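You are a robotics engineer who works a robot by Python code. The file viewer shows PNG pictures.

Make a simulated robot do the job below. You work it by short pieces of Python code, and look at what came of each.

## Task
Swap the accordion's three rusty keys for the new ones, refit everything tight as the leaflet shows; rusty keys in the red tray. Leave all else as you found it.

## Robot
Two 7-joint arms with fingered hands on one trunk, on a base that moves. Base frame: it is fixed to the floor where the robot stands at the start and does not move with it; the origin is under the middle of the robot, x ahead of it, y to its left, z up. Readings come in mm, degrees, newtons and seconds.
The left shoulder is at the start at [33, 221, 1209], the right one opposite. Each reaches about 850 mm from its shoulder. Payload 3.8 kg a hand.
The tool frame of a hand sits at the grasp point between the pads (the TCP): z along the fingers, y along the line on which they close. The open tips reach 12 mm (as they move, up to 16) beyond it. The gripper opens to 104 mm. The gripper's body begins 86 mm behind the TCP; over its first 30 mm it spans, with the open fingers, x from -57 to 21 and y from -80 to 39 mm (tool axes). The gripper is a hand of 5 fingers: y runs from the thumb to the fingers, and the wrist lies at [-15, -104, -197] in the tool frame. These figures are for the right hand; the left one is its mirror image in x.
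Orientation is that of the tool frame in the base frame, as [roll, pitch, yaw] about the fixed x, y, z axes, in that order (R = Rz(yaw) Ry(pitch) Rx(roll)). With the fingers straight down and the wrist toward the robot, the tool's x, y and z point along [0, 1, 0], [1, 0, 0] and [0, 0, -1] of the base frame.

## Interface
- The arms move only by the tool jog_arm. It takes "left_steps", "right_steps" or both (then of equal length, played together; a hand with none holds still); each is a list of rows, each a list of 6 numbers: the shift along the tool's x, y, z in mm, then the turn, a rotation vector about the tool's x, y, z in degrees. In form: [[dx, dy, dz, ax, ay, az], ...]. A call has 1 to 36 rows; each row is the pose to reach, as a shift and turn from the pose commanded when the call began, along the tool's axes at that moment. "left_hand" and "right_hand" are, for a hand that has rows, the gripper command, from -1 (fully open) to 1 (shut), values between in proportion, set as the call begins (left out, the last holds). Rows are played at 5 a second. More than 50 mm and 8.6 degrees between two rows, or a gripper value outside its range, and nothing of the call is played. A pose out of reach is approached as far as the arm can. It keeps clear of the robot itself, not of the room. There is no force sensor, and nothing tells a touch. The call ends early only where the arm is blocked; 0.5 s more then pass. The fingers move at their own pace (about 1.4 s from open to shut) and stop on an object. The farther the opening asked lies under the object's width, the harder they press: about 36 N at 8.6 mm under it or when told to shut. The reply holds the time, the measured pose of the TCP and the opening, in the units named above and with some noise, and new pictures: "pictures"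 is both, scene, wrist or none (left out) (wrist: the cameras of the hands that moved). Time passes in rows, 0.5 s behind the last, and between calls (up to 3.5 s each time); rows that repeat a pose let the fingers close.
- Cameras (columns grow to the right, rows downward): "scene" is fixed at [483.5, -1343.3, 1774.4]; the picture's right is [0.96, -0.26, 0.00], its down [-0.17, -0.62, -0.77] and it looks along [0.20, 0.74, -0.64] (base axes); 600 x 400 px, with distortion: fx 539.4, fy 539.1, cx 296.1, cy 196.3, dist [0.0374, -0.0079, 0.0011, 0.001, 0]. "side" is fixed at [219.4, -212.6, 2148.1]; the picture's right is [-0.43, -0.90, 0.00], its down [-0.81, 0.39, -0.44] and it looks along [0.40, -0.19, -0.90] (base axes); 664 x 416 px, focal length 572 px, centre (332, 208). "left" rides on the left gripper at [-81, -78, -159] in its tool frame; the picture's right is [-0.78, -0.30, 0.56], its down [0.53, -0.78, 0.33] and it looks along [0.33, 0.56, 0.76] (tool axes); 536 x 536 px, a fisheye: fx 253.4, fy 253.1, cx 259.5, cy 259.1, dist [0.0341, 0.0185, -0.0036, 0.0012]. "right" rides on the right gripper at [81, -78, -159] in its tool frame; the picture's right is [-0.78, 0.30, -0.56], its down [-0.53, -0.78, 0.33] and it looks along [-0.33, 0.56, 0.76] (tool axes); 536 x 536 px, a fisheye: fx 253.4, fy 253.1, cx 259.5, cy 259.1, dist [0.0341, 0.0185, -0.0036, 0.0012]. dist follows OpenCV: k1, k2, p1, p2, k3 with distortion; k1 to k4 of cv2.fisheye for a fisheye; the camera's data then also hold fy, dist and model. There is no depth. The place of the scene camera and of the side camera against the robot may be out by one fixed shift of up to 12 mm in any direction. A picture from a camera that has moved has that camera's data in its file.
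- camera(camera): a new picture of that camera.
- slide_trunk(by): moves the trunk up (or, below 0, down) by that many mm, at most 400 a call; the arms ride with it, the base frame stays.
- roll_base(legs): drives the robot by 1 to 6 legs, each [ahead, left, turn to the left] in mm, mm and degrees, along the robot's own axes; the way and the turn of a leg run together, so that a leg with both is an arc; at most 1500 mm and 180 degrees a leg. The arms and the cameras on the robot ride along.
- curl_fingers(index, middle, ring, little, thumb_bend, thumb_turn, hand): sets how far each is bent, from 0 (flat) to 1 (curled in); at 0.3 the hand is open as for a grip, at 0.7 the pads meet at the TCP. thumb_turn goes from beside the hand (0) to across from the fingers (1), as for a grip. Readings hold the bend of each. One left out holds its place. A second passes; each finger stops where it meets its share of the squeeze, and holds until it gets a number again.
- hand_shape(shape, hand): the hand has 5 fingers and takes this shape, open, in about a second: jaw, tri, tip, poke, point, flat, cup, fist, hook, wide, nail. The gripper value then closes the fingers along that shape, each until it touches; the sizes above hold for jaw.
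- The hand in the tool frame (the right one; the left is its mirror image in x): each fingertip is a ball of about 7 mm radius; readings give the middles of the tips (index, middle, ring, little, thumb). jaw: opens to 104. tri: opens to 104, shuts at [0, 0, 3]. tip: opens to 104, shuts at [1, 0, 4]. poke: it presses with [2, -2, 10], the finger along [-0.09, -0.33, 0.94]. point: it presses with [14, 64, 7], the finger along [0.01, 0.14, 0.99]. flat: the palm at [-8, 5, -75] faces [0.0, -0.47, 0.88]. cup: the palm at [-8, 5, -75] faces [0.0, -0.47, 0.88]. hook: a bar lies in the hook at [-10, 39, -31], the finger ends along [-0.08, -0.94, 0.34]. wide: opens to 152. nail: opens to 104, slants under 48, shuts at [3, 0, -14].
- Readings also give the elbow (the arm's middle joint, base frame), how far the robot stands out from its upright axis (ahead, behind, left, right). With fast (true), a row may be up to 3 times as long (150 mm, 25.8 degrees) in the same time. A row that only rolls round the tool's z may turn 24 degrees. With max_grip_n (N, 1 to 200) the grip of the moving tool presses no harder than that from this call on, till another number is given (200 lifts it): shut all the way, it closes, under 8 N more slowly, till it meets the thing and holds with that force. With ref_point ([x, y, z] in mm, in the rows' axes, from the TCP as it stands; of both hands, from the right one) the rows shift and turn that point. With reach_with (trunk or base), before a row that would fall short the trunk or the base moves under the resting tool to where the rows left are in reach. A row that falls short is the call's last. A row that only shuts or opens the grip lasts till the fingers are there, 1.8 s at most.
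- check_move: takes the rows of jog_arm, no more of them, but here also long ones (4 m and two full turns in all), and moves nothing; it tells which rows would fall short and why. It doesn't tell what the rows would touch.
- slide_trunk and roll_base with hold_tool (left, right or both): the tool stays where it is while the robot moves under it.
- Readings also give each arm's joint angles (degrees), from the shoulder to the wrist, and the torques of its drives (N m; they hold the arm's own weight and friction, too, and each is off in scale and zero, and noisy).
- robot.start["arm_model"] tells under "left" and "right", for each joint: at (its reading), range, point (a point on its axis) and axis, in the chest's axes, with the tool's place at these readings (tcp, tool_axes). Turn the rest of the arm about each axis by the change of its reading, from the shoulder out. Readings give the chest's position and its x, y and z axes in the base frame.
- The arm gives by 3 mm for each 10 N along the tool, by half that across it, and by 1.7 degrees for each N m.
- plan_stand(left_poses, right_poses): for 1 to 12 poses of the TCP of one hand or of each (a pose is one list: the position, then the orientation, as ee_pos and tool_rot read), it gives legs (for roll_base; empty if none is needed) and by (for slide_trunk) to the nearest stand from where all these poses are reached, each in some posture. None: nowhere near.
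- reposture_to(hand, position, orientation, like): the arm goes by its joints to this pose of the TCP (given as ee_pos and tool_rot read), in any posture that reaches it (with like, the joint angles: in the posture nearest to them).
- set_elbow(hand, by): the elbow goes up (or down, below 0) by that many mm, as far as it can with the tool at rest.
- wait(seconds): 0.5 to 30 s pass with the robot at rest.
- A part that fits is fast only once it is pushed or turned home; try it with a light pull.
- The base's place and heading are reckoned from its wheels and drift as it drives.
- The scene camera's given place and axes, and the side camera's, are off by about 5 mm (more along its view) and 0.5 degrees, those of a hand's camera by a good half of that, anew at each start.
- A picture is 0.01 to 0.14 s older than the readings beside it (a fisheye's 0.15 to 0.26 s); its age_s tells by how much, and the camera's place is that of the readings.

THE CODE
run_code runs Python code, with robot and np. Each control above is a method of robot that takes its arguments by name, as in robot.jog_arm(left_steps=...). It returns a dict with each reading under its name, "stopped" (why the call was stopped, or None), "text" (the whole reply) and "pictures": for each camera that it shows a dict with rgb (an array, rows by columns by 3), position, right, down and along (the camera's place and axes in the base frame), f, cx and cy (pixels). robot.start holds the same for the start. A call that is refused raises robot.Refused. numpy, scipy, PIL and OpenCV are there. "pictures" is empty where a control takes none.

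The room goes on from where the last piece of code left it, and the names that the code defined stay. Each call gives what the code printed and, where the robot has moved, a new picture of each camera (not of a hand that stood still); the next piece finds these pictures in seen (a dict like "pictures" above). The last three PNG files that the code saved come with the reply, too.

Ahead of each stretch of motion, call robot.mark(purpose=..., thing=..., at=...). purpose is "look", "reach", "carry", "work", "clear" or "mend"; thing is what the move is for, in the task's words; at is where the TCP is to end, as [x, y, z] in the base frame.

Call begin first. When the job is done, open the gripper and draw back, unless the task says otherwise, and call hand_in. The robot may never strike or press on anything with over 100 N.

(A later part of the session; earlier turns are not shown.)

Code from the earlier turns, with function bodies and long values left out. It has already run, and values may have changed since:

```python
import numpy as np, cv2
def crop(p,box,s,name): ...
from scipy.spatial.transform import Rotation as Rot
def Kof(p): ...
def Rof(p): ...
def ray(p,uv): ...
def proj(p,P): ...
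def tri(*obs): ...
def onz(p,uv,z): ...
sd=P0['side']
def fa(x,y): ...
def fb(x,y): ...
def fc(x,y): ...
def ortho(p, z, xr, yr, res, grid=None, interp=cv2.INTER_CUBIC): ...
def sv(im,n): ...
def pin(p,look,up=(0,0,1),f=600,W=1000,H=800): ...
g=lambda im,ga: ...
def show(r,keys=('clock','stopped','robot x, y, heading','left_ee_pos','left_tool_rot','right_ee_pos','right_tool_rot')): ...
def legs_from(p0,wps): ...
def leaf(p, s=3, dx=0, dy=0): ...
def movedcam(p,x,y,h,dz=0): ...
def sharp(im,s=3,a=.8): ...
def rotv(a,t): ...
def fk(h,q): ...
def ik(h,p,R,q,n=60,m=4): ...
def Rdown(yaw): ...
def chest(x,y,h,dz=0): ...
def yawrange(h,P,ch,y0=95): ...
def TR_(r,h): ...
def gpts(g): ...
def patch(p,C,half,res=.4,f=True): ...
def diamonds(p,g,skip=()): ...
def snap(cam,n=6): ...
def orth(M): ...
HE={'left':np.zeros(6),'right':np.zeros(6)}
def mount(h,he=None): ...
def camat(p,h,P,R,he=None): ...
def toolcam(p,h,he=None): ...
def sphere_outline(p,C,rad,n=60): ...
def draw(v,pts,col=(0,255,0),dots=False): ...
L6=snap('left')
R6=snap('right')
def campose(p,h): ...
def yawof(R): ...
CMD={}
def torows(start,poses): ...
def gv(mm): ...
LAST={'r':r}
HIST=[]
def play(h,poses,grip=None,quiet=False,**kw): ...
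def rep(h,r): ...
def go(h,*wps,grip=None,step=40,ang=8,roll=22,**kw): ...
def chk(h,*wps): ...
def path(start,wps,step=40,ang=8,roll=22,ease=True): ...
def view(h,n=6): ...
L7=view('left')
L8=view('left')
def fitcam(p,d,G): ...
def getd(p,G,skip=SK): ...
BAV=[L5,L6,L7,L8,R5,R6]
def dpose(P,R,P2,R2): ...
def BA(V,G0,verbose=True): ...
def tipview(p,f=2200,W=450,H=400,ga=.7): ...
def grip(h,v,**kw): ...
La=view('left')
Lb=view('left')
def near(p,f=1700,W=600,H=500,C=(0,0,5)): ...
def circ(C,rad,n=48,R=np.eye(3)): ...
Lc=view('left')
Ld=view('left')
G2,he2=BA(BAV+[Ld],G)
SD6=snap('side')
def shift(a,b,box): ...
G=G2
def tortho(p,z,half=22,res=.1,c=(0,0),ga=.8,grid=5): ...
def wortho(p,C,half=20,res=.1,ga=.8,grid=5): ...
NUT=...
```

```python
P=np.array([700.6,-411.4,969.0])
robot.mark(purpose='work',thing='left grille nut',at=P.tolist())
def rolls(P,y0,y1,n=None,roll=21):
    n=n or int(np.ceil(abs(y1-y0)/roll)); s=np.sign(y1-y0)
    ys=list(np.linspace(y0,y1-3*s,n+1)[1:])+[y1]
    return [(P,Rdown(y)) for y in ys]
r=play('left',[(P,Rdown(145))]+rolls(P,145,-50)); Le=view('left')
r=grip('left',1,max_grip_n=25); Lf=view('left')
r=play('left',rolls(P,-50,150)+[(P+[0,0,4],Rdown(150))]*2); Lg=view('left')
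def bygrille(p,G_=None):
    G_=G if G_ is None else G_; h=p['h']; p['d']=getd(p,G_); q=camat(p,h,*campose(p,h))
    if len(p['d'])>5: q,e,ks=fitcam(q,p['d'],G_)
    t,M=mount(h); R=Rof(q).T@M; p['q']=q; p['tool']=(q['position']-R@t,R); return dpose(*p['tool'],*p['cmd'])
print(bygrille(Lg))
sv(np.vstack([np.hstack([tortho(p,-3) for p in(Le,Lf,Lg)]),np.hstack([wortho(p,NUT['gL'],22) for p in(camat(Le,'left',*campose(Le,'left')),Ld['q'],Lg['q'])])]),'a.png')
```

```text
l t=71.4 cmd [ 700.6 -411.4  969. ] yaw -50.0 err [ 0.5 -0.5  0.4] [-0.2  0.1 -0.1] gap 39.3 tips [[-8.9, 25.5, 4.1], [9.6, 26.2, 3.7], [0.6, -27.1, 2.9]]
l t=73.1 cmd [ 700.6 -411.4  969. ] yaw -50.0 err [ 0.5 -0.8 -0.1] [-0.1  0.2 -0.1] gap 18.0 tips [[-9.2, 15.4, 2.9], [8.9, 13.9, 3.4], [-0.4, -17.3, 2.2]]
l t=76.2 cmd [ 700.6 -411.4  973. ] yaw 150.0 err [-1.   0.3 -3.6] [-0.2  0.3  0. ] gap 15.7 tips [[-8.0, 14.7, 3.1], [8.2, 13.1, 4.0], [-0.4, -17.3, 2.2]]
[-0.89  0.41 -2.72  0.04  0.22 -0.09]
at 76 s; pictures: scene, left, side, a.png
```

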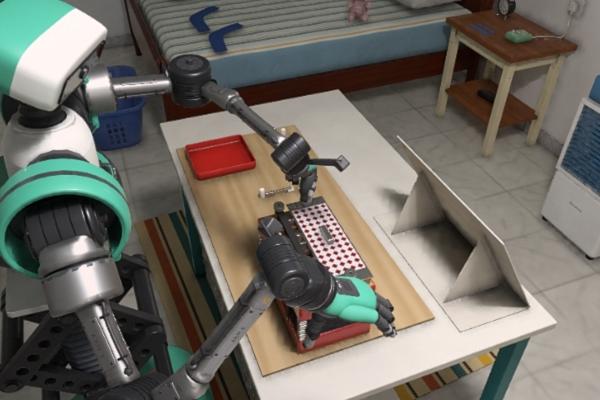

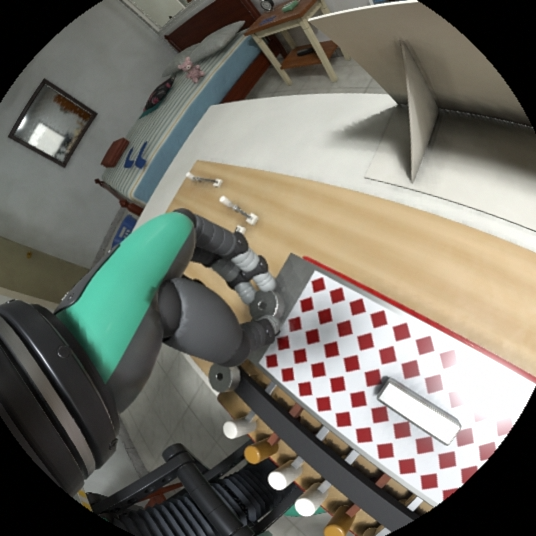

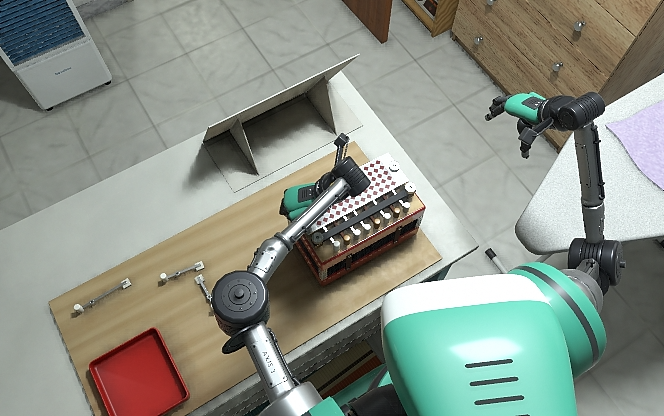

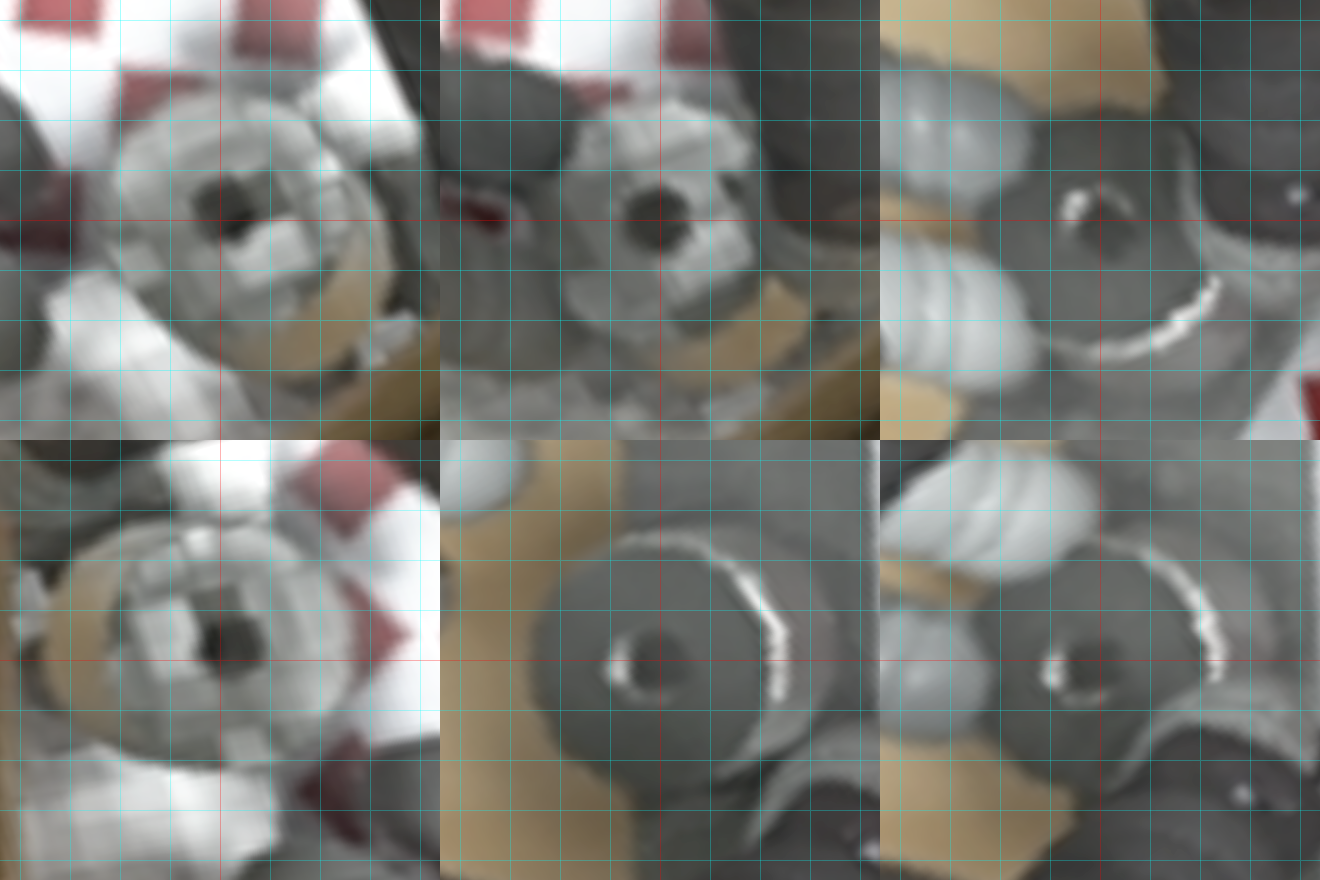

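```python
def zerr(h,r):
    p=robot.camera(camera=h)['pictures'][h]
    pp,RR,_,_=fk(h,r[h+'_joint angles']); Rc=orth(np.array(r['chest axes']).T)
    return np.mean([TR_(r,h)[0],campose(p,h)[0],Rc@pp+r['chest position']],0)-CMD[h][0]
def backswing(h,P,y0,y1,op=38):
    s=np.sign(y1-y0)
    return play(h,[CMD[h],(P,Rdown(y0+5*s))]+rolls(P,y0+5*s,y1),grip=gv(op),quiet=True)
def stroke(h,P,y0,y1,dz=0,F=25):
    return play(h,[CMD[h]]+rolls(P,y0,y1)+([(P+[0,0,dz],Rdown(y1))] if dz else []),grip=1,max_grip_n=F,quiet=True)
robot.mark(purpose='work',thing='left grille nut',at=P.tolist())
turned=400
for i in range(3):
    P=P+[0,0,.5]
    r=backswing('left',P,150,-50); r=stroke('left',P,-50,150,4.5); turned+=200
    e=zerr('left',r); print(turned,r['clock'],e,r['left_finger_gap'],r['left_fingertips'][4],r['stopped'])
    if e[2]>-1.5 or r['stopped']: break
Lh=view('left'); print(bygrille(Lh))
sv(np.vstack([np.hstack([tortho(p,-3) for p in(Lg,Lh)]),np.hstack([wortho(p['q'],NUT['gL'],22) for p in(Lg,Lh)])]),'a.png')
```

```text
600 84.1 [-1.1   0.21 -2.75] 15.5 [0.3, -16.8, 1.5] None
800 91.9 [-0.14 -0.37 -3.16] 14.1 [2.0, -16.3, 2.7] None
1000 99.9 [-0.47  0.17 -2.1 ] 14.2 [-0.1, -17.4, 2.8] None
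[ 0.08 -0.14 -2.59  0.34 -0.24  0.27]
at 100 s; pictures: scene, side, a.png
```

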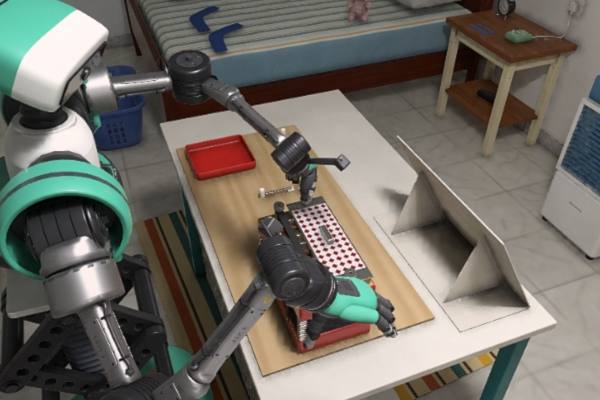

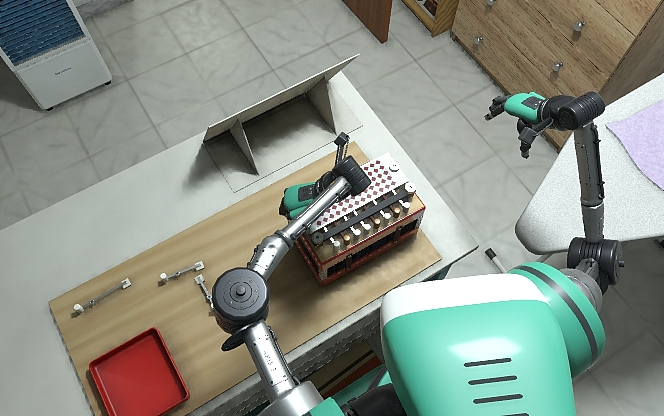

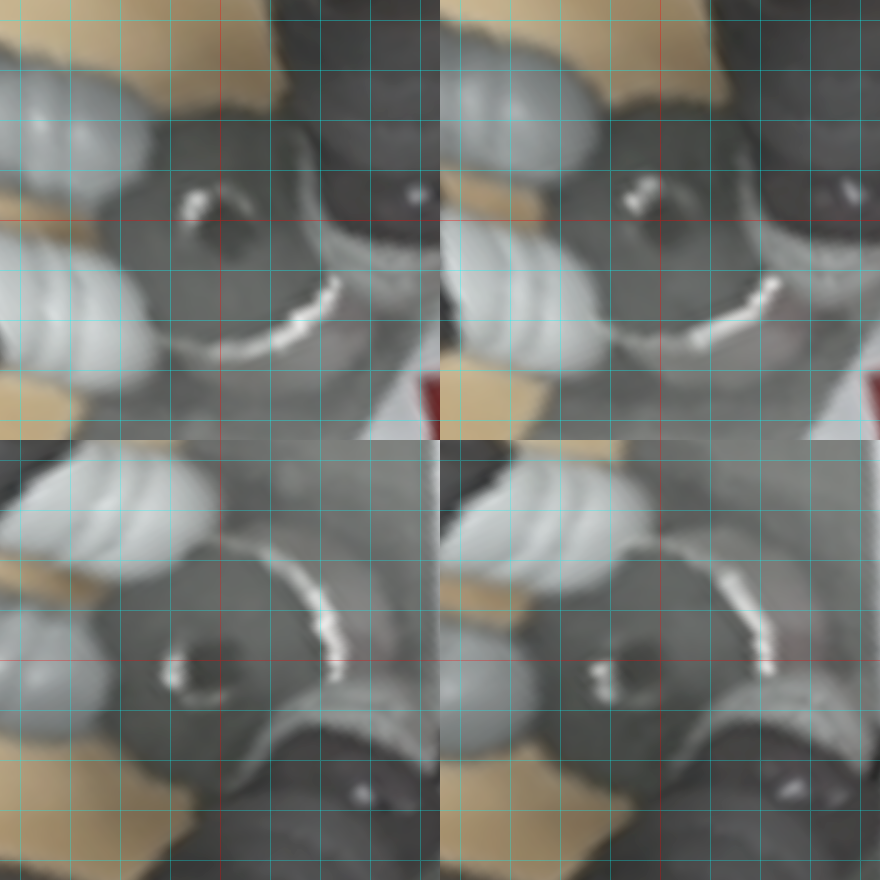

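```python
def chkroll(h,P,y0,ys):
    poses=[CMD[h]]+[(P,Rdown(y)) for y in ys]
    t=robot.check_move(**{h+'_steps':torows(CMD[h],poses)}); print(t['text'][:500])
chkroll('left',P,150,list(range(150,231,10)))
chkroll('left',P,150,list(range(150,-111,-10)))
print(r['left_joint angles'])
```

```text
left hand would fall short: row 9, 10 (row 9: joint 2, 6 at its end (1 is at the shoulder); short by 3.0 mm and 6.0 degrees; no clear posture reaches the last pose from here; it does with the base 100.0 mm ahead and 0.0 to the left; it does with the tool turned by [-19.0, -23.0, 0.0] degrees about the base axes; with reach_with the robot looks for a place from which the rows are in reach)
left fingertips at the last pose, as now bent (base frame): [[695.0, -397.0, 967.0], [683.0, -412.0, 968.0],
left hand would fall short: row 21, 22, 23, 24, 25, 26, 27, 28 (row 21: joint 2, 6 at its end (1 is at the shoulder); short by 2.0 mm and 108.0 degrees; no clear posture reaches the last pose from here; it does with the base 100.0 mm ahead and 0.0 to the left; it does with the tool turned by [-10.0, -28.0, 0.0] degrees about the base axes; with reach_with the robot looks for a place from which the rows are in reach)
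left fingertips at the last pose, as now bent (base frame): [[691.0, -400.0, 967
[95.6, 3.1, -97.9, 76.3, 64.1, -106.4, 127.9]
at 100 s; pictures: scene, side
```

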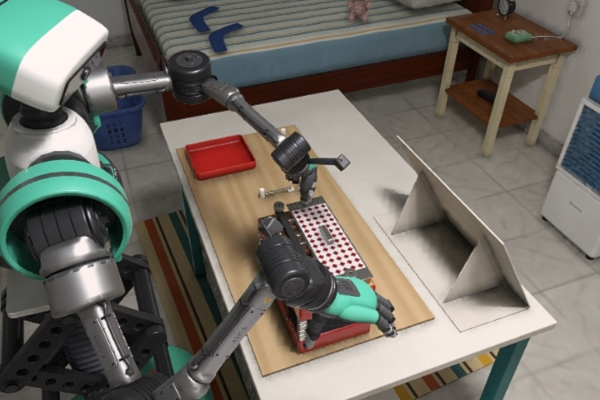

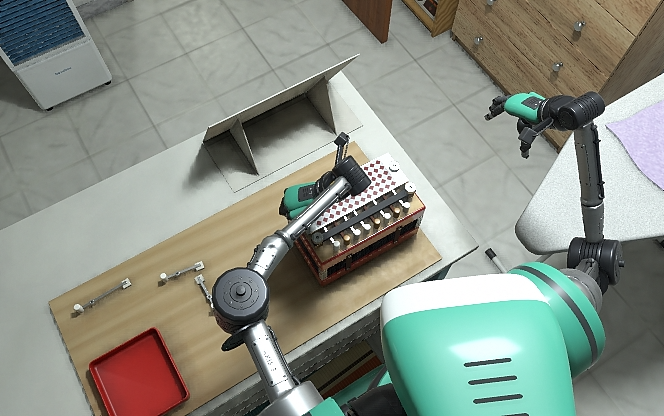

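```python
def torows(start,poses):
    P,R=start;out=[];prev=np.zeros(3)
    for Q,R2 in poses:
        v=np.degrees(Rot.from_matrix(R.T@R2).as_rotvec()); n=np.linalg.norm(v)
        if n>90:
            w=v-360*v/n
            if np.linalg.norm(w-prev)<np.linalg.norm(v-prev): v=w
        prev=v; out.append(np.r_[R.T@(Q-P),v].round(4).tolist())
    return out
chkroll('left',P,150,list(range(140,-111,-10)))
robot.mark(purpose='work',thing='left grille nut',at=P.tolist())
y=150
for i in range(4):
    P=P+[0,0,.65]
    r=backswing('left',P,y,-50)
    if r['stopped']: break
    r=stroke('left',P,-50,190,4.5); turned+=240; y=190
    e=zerr('left',r); print(turned,r['clock'],e,r['left_finger_gap'],r['left_fingertips'][4],r['stopped'],r['left_joint angles'])
    if e[2]>-1.4 or r['stopped']: break
Li=view('left'); print(bygrille(Li))
sv(np.vstack([np.hstack([tortho(p,-3) for p in(Lh,Li)]),np.hstack([wortho(p['q'],NUT['gL'],22) for p in(Lh,Li)])]),'a.png'); sv(Li['rgb'],'b.png')
```

```text
left hand would fall short: row 23, 24, 25, 26, 27 (row 23: the arm is stretched; short by 3.0 mm and 7.0 degrees; no clear posture reaches the last pose from here; it does with the base 100.0 mm ahead and 0.0 to the left; it does with the tool turned by [-10.0, -28.0, 0.0] degrees about the base axes; with reach_with the robot looks for a place from which the rows are in reach)
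left fingertips at the last pose, as now bent (base frame): [[691.0, -400.0, 967.0], [684.0, -417.0, 968.0], [695.0, -
1240 108.2 [ 0.73 -0.5  -3.19] 13.7 [1.4, -16.8, 1.7] None [96.4, -11.3, -102.6, 46.4, 83.1, -114.9, 151.0]
1480 117.1 [-0.18  0.6  -2.89] 15.6 [-0.9, -17.2, 1.9] None [96.2, -11.6, -102.1, 45.5, 82.7, -115.5, 150.8]
1720 126.1 [-0.07  0.23 -0.26] 14.5 [0.0, -16.7, 1.5] None [96.9, -11.6, -102.6, 45.7, 83.5, -115.3, 151.0]
[-0.41  0.59 -3.25  0.06 -0.13  0.19]
at 126 s; pictures: scene, left, side, a.png, b.png
```

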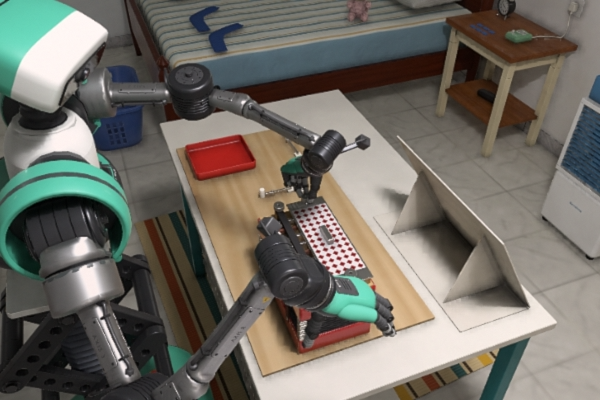

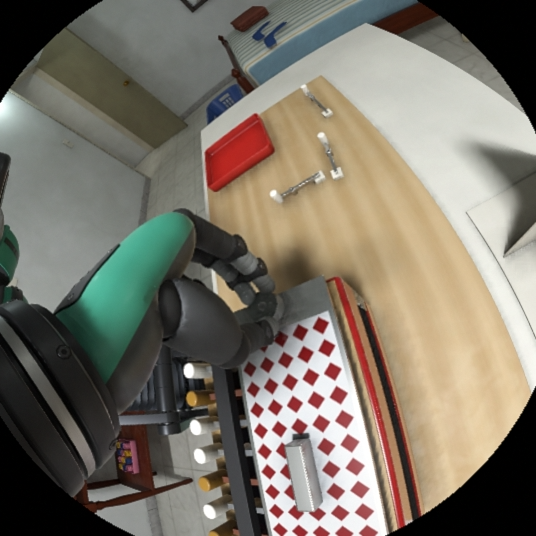

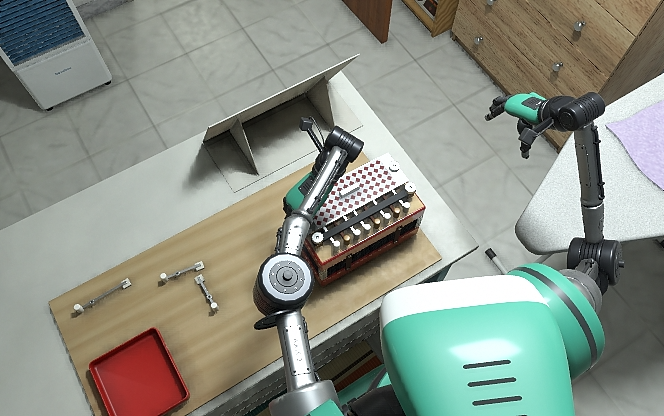

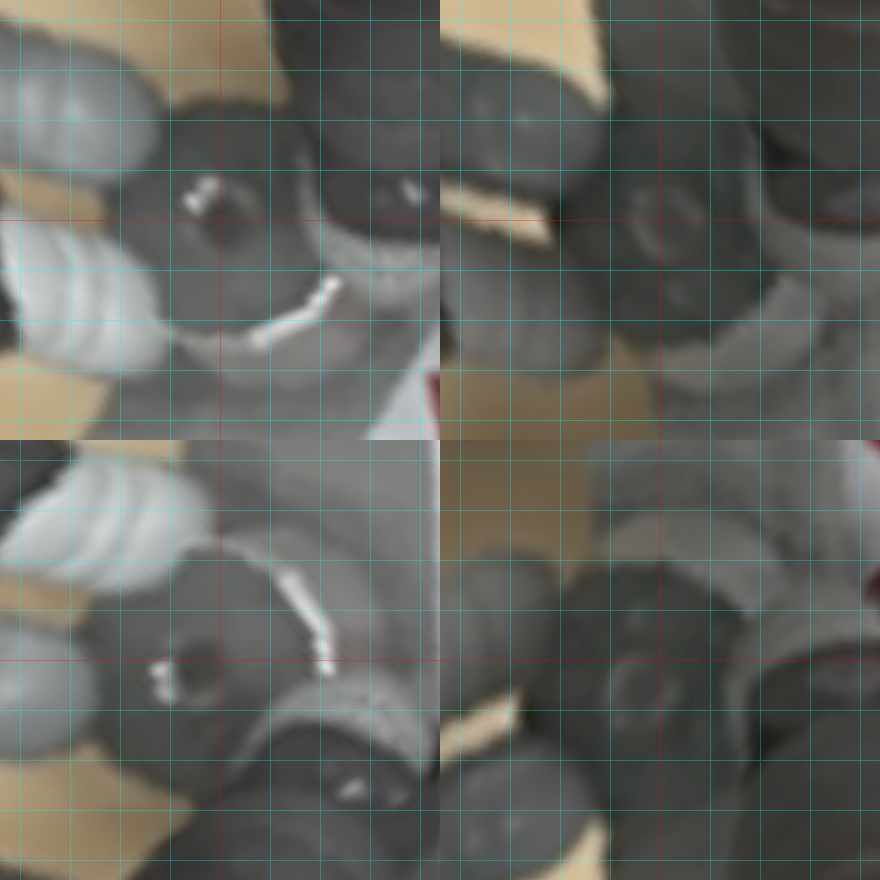

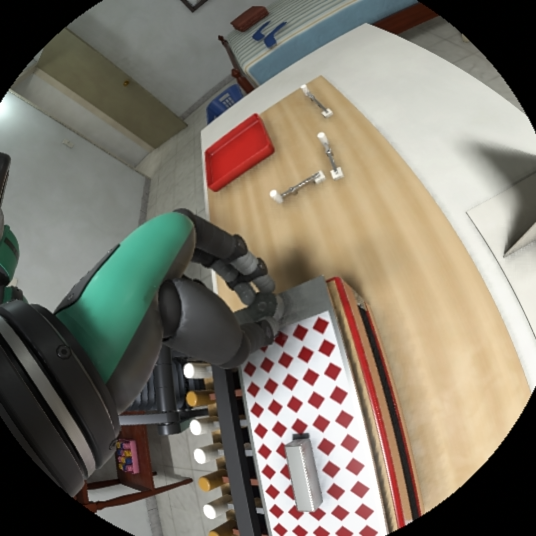

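```python
Lj=view('left'); print(bygrille(Lj),Lj['age_s'],len(Lj['d']), np.abs(Lj['rgbf']-Li['rgbf']).mean())
pp,RR,_,_=fk('left',r['left_joint angles']); Rc=orth(np.array(r['chest axes']).T)
print(TR_(r,'left')[0]-CMD['left'][0],campose(Lj,'left')[0]-CMD['left'][0],Rc@pp+r['chest position']-CMD['left'][0],r['chest position'],CMD['left'][0])
for h,c,rr in HIST[-12:]: print(rr['clock'],rr['left_joint torques'],(TR_(rr,h)[0]-c[0]).round(1),rr['chest position'])
```

```text
[-0.41  0.59 -3.25  0.06 -0.13  0.19] 0.224 27 1.07717
[ 0.2   0.5  -0.15] [-1.5  -0.8  -0.92] [1.08 0.98 0.27] [175.0, -423.4, 1211.2] [ 700.6  -411.4   976.95]
80.3 [14.6, -0.67, 3.11, 0.53, 1.03, -0.03, -0.18] [ 0.  -1.   0.2] [174.1, -424.4, 1210.8]
84.1 [15.13, -1.49, 6.95, 0.14, -1.41, 0.03, 0.06] [-0.4 -0.2 -2. ] [173.8, -424.1, 1210.3]
88.0 [15.29, -1.17, 2.89, 0.67, 0.97, -0.05, -0.22] [ 0.7 -0.7  0.3] [173.9, -424.3, 1212.9]
91.9 [17.05, 1.14, 7.21, -1.0, -1.82, -0.53, -0.16] [ 1.1 -0.8 -4.2] [174.2, -424.7, 1212.4]
96.1 [15.25, -1.34, 2.65, 0.34, 0.98, -0.13, -0.2] [-0.6  0.4  0.8] [173.6, -424.5, 1211.5]
99.9 [14.91, 0.86, 6.24, -0.35, -0.83, -0.9, -0.32] [ 0.   0.3 -2. ] [174.0, -424.9, 1212.7]
104.0 [15.06, -1.12, 3.04, 0.55, 1.03, -0.02, -0.21] [-0.5  1.9  1.6] [173.2, -424.2, 1212.0]
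108.2 [17.16, 0.58, 3.93, -1.37, -0.8, -1.41, -0.29] [ 1.2 -0.2 -3.8] [174.4, -424.1, 1212.2]
112.8 [15.32, -1.44, 3.31, 0.07, 0.97, -0.04, -0.21] [-0.2 -0.2  1. ] [172.9, -424.1, 1211.9]
117.1 [15.02, -0.42, 3.69, -0.53, 0.32, -1.4, -0.26] [-0.5  0.3 -3. ] [174.5, -424.9, 1211.7]
121.7 [15.04, -0.98, 3.09, -0.35, 0.96, -0.04, -0.18] [-1.6 -0.3  0.7] [173.8, -424.5, 1213.4]
126.1 [14.48, -0.08, 3.71, -0.56, -0.25, -0.13, -0.24] [ 0.2  0.5 -0.1] [175.0, -423.4, 1211.2]
at 126 s; pictures: none, as the robot has not moved
```

```python
Z=762
sv(np.vstack([np.hstack([ortho(p['q'],Z,(440,940),(-400,300),1.0,100) for p in pp]) for pp in((L7,Li),(L6,Lh))]),'a.png')
```

```text
at 126 s; pictures: a.png
```

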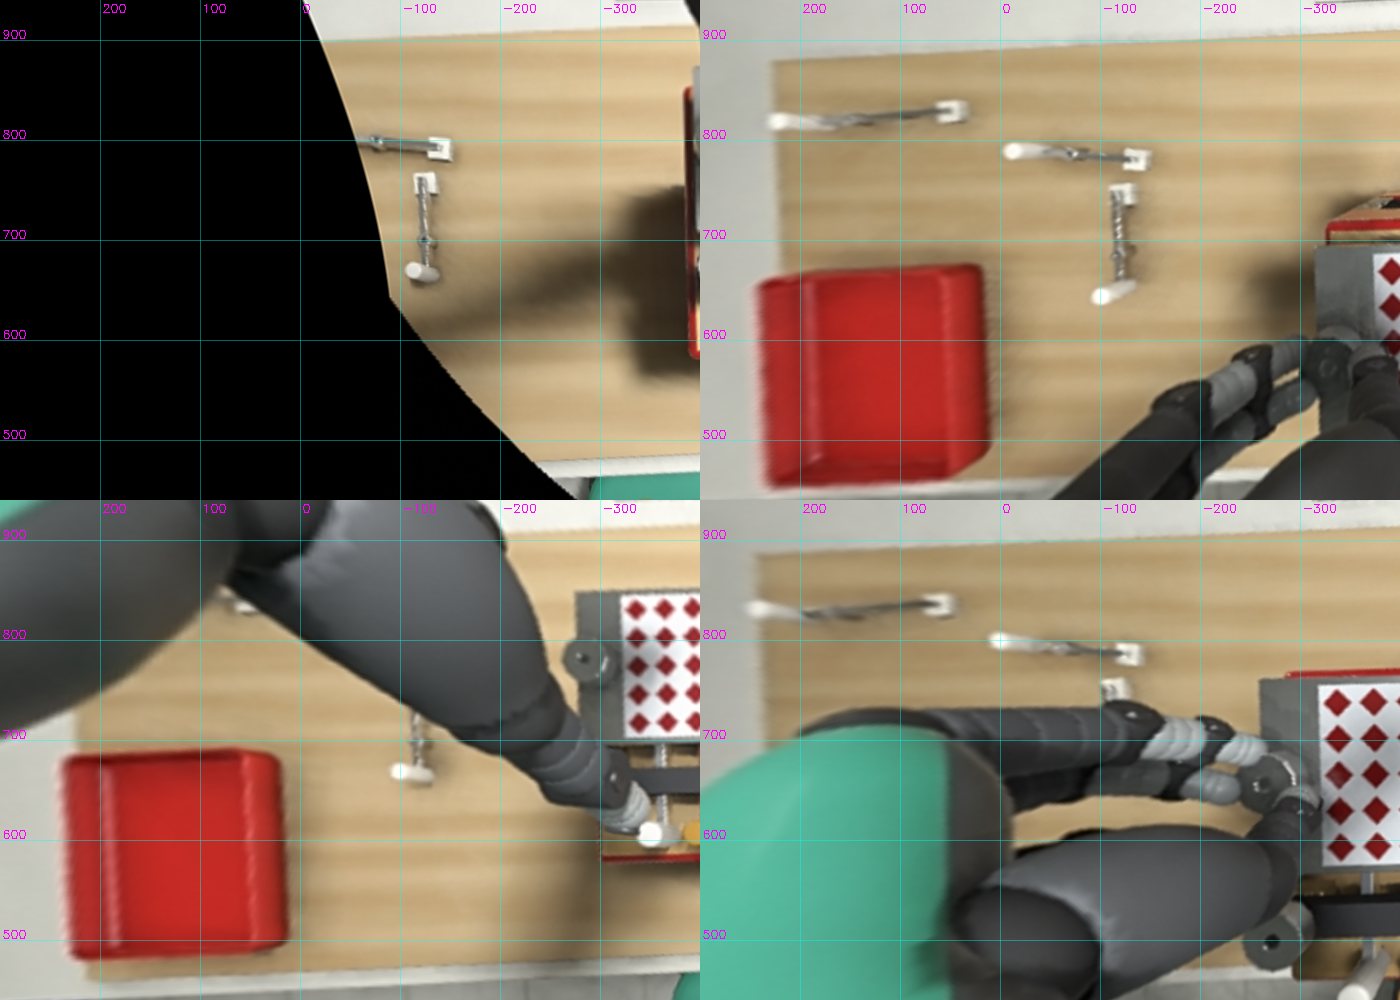

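```python
def edge_x(p,z,x0,ys,half=20):
    out=[]
    for y in ys:
        xs=np.arange(x0(y)-half,x0(y)+half,.25); P_=np.array([[x,y+dy,z] for dy in range(-6,7,2) for x in xs])
        uv=proj(p,P_).astype(np.float32); v=cv2.remap(p['rgbf'],uv[:,0].reshape(7,-1),uv[:,1].reshape(7,-1),cv2.INTER_CUBIC).mean(0)
        s=v[:,2]/v.sum(1); d=np.abs(np.gradient(cv2.GaussianBlur(s[:,None],(1,0),sigmaX=.1,sigmaY=4)[:,0])); w=np.clip(d-.5*d.max(),0,None); out.append((w*xs).sum()/w.sum())
    return np.array(out)
for z in(772,776,780,784):
    print(z,[edge_x(p['q'],z,lambda y:892-.03*(y+100),[-150,-220,-290]).mean().round(1) for p in(L7,Ld,Lh,Li,L8)],'front',[edge_x(p['q'],z,lambda y:482-.03*(y+250),[-260,-300,-340],12).mean().round(1) for p in(L6,L7,L8)])
print([p['q']['position'] for p in(L6,L7,Ld,Lh,Li,L8)])
sv(np.hstack([ortho(p['q'],779,(440,940),(-400,300),1.0,50) for p in (L7,Li)]),'a.png')
```

```text
772 [np.float64(900.1), np.float64(900.2), np.float64(901.0), np.float64(898.2), np.float64(904.3)] front [np.float64(484.0), np.float64(484.0), np.float64(485.4)]
776 [np.float64(897.1), np.float64(898.1), np.float64(898.9), np.float64(896.9), np.float64(898.6)] front [np.float64(484.8), np.float64(484.9), np.float64(487.8)]
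780 [np.float64(894.1), np.float64(896.1), np.float64(896.8), np.float64(895.6), np.float64(895.3)] front [np.float64(485.7), np.float64(485.8), np.float64(489.2)]
784 [np.float64(891.1), np.float64(894.0), np.float64(894.7), np.float64(894.3), np.float64(894.0)] front [np.float64(486.5), np.float64(486.7), np.float64(491.2)]
[array([ 594.99, -576.14, 1241.74]), array([ 585.86, -403.59, 1200.48]), array([ 731.39, -512.57, 1124.27]), array([ 731.8 , -517.69, 1127.71]), array([ 791.71, -471.26, 1129.66]), array([ 708.75, -299.1 , 1155.89])]
at 126 s; pictures: a.png
```

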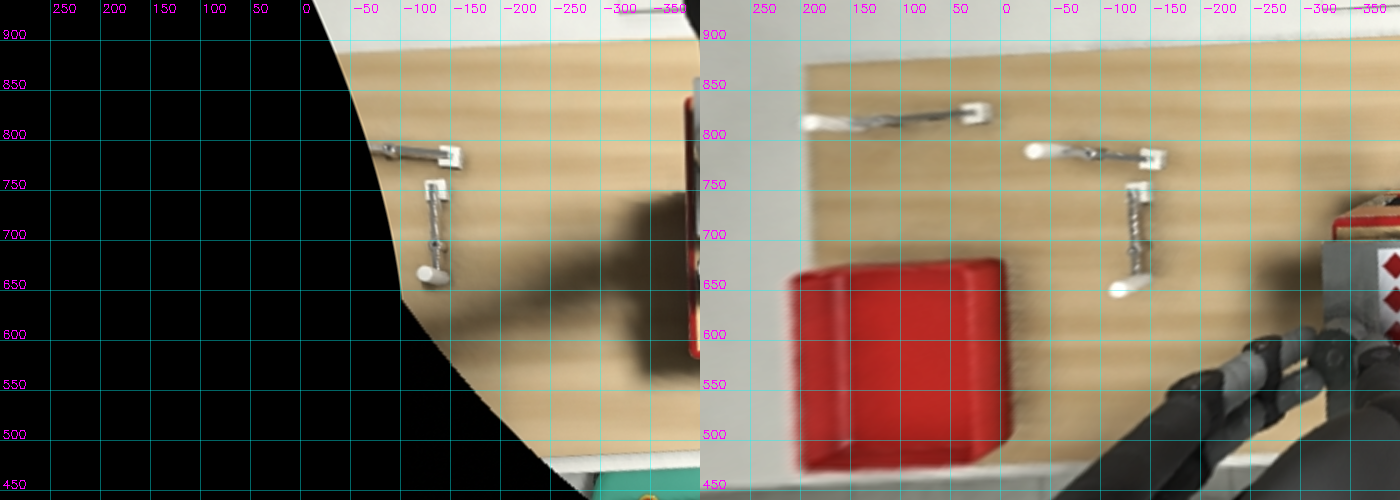

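```python
robot.mark(purpose='carry',thing='left grille nut',at=[700,-250,787])
r=go('left',(P+[0,0,10],190),(P+[0,0,28],190),step=6); Lk=view('left'); print(bygrille(Lk))
v=near(Lk,f=1500,W=800,H=700,C=(0,0,15))
sv(np.hstack([g(v['rgb'],.7),cv2.resize(tortho(Lk,-3),(700,700))]),'a.png')
```

```text
l t=127.6 cmd [ 700.6 -411.4 1000.4] yaw -170.0 err [-1.3  0.3  0.6] [-0.2 -0.   0.2] gap 13.8 tips [[-7.4, 14.4, 4.2], [8.7, 11.7, 3.7], [-0.9, -17.5, 2.0]]
[-0.9  -0.53 -0.89 -0.23  0.17  0.12]
at 128 s; pictures: scene, left, side, a.png
```

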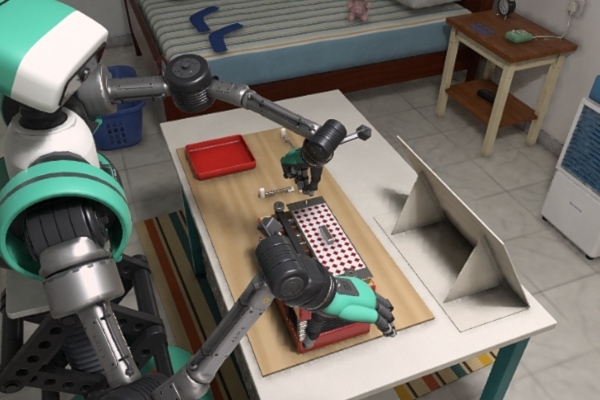

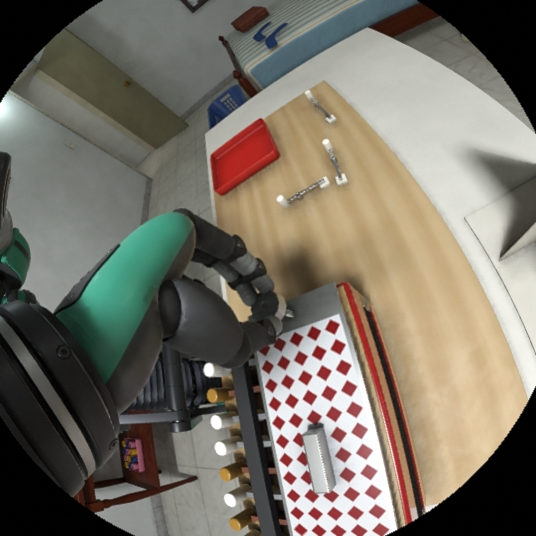

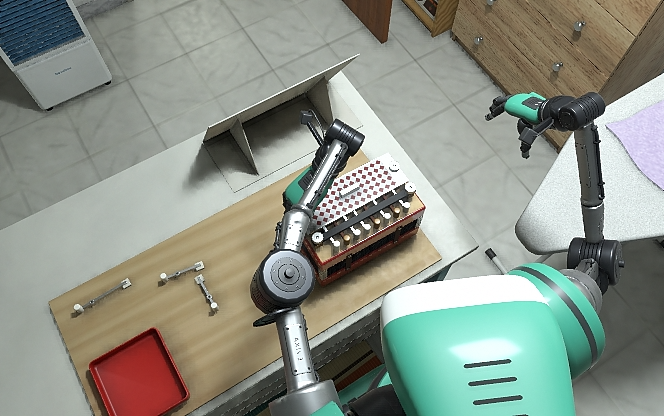

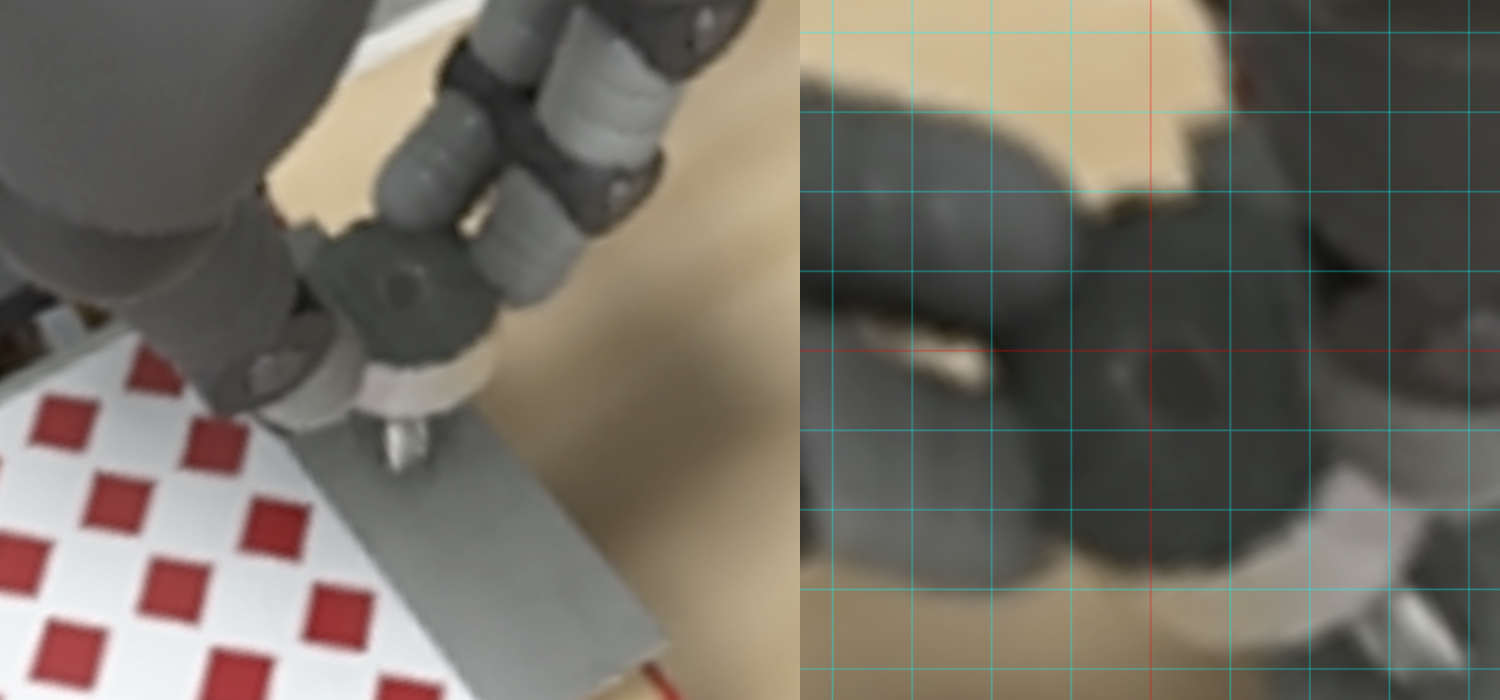

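```python
chk('left',((700,-370,1010),160),((700,-270,990),100),((700,-250,900),70),((700,-250,790),60))
r=go('left',((700,-370,1010),160),((700,-270,990),100),((700,-250,900),70),((700,-250,825),60)); Lm=view('left')
Lm['q']=camat(Lm,'left',*Lm['cmd'])
print(r['left_joint angles'],r['left_elbow'],r['chest position'])
sv(np.hstack([ortho(p['q'],776,(600,940),(-380,-20),.6,50) for p in (L7,Lm)]),'a.png')
```

```text
every row is in reach
left fingertips at the last pose, as now bent (base frame): [[708.0, -263.0, 787.0], [714.0, -249.0, 787.0], [708.0, -226.0, 857.0], [714.0, -216.0, 862.0], [683.0, -242.0, 789.0]]
l t=131.6 cmd [ 700. -250.  825.] yaw 60.0 err [-0.5 -0.1  1. ] [0.  0.2 0.1] gap 13.9 tips [[-8.5, 12.5, 4.2], [8.7, 11.7, 3.7], [0.0, -17.4, 2.2]]
[93.9, 47.1, -120.4, 97.2, 60.0, -26.3, 37.9] [405.9, 4.7, 1194.7] [173.2, -424.6, 1212.8]
at 132 s; pictures: scene, left, side, a.png
```

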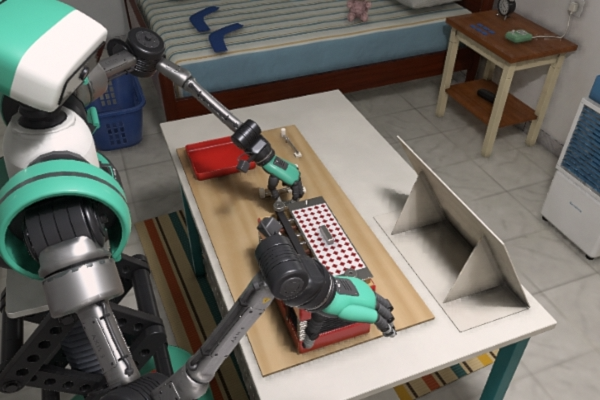

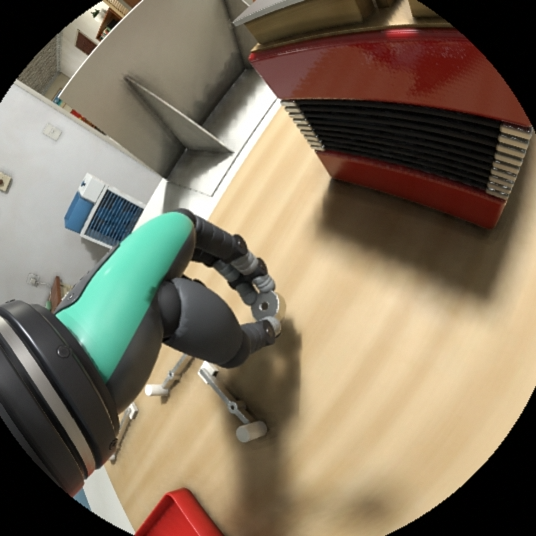

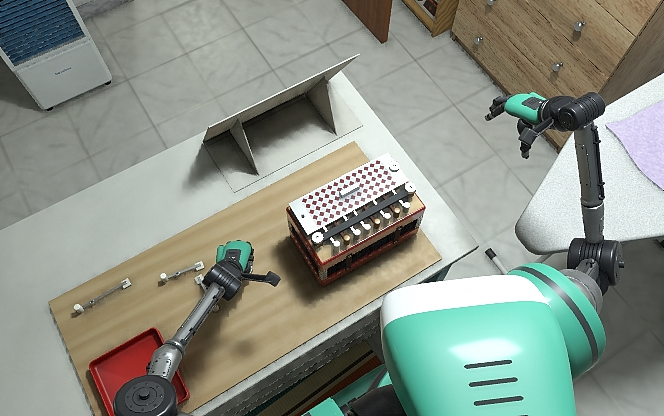

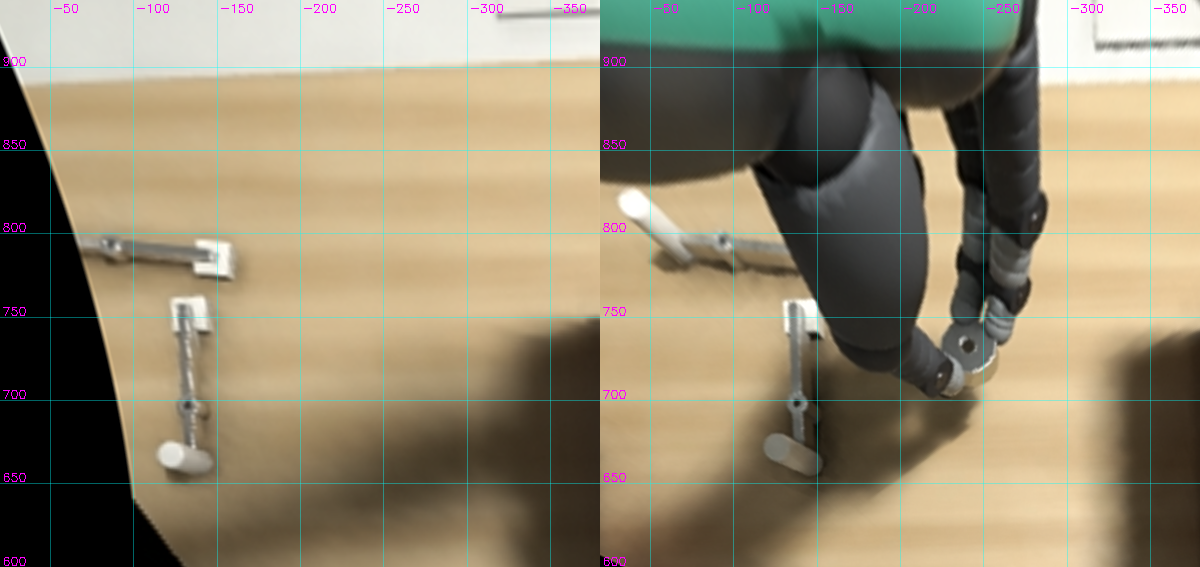

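```python
Ln=view('left'); print(Ln['age_s'],np.abs(Ln['rgbf']-Lm['rgbf']).mean(),dpose(*campose(Ln,'left'),*CMD['left']))
r=robot.wait(seconds=0.5); LAST['r']=r; rep('left',r)
Ln=view('left'); print(Ln['age_s'],np.abs(Ln['rgbf']-Lm['rgbf']).mean(),dpose(*campose(Ln,'left'),*CMD['left']))
Ln['q']=camat(Ln,'left',*Ln['cmd'])
sv(np.hstack([ortho(p['q'],776,(600,940),(-380,-20),.6,50) for p in (L7,Ln)]),'a.png')
```

```text
0.237 3.459226 [-1.48  1.78  1.55  0.08  0.16  0.  ]
l t=132.1 cmd [ 700. -250.  825.] yaw 60.0 err [-0.4  0.1  1.3] [0.  0.1 0.1] gap 13.9 tips [[-8.5, 12.5, 4.2], [8.7, 11.7, 3.7], [0.0, -17.4, 2.2]]
0.249 7.799088 [-1.36  1.92  1.91  0.07  0.07  0.05]
at 132 s; pictures: scene, side, a.png
```

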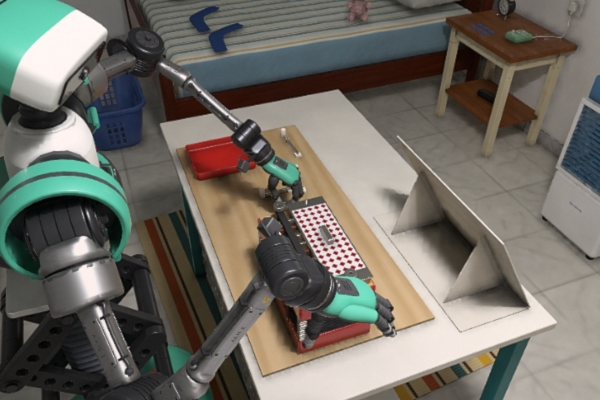

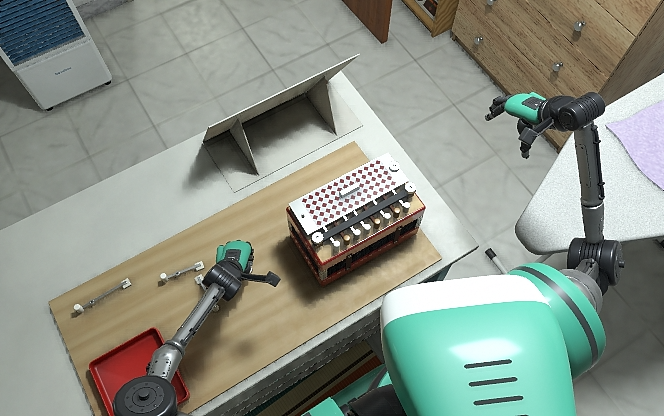

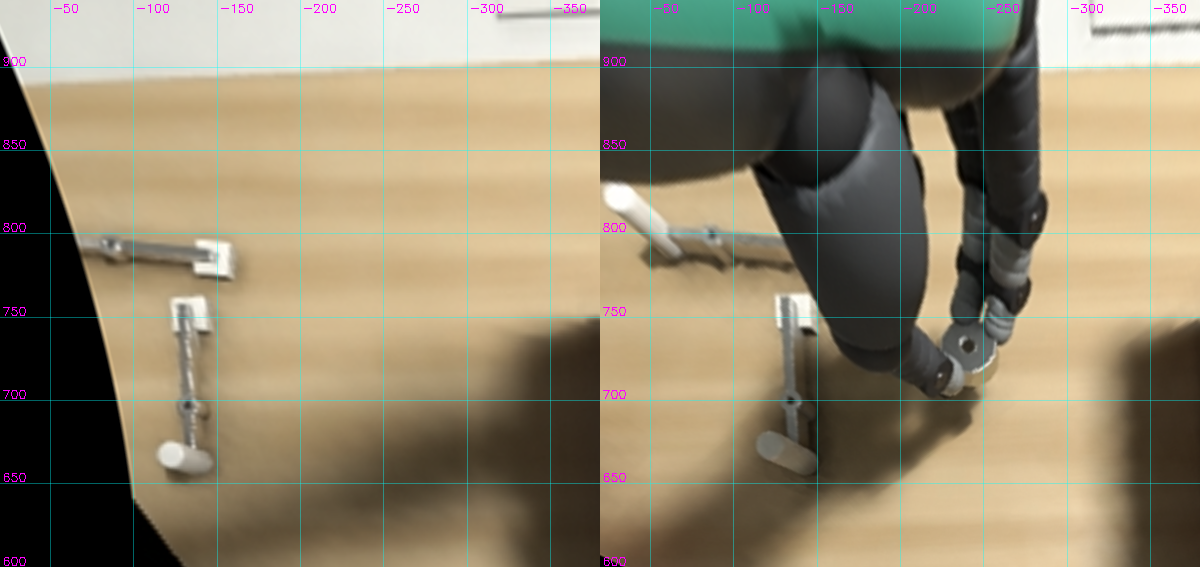

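```python
def go(h,*wps,grip=None,step=40,ang=8,roll=22,hold=0,**kw):
    ps=path(CMD[h],wps,step,ang,roll); return play(h,ps+[ps[-1]]*hold,grip,**kw)
r=go('left',((700,-250,795),60),((700,-250,786.5),60,4.5),hold=1); print(zerr('left',r)); Lo=view('left')
robot.mark(purpose='clear',thing='left grille nut',at=[700,-250,830])
r=grip('left',gv(42)); Lp=view('left'); print(zerr('left',r))
sv(np.hstack([tortho(p,-2) for p in(Ln,Lo,Lp)]),'a.png')
v=pin(Ln['q'],(700,-137,785),f=1800,W=1100,H=600); sv(v['rgb'],'b.png')
```

```text
l t=133.2 cmd [ 700.  -250.   786.5] yaw 60.0 err [-0.1 -0.9  1.4] [0.  0.1 0.1] gap 14.2 tips [[-8.4, 13.9, 3.9], [10.4, 11.2, 3.5], [-1.3, -18.2, 2.0]]
[-0.13 -0.23  1.12]
l t=134.9 cmd [ 700.  -250.   786.5] yaw 60.0 err [-0.3 -0.8  1.8] [0.  0.1 0.1] gap 42.9 tips [[-9.0, 27.6, 3.9], [8.7, 28.6, 3.9], [-0.5, -29.5, 2.8]]
[-0.46 -0.14  1.44]
at 135 s; pictures: scene, left, side, a.png, b.png
```

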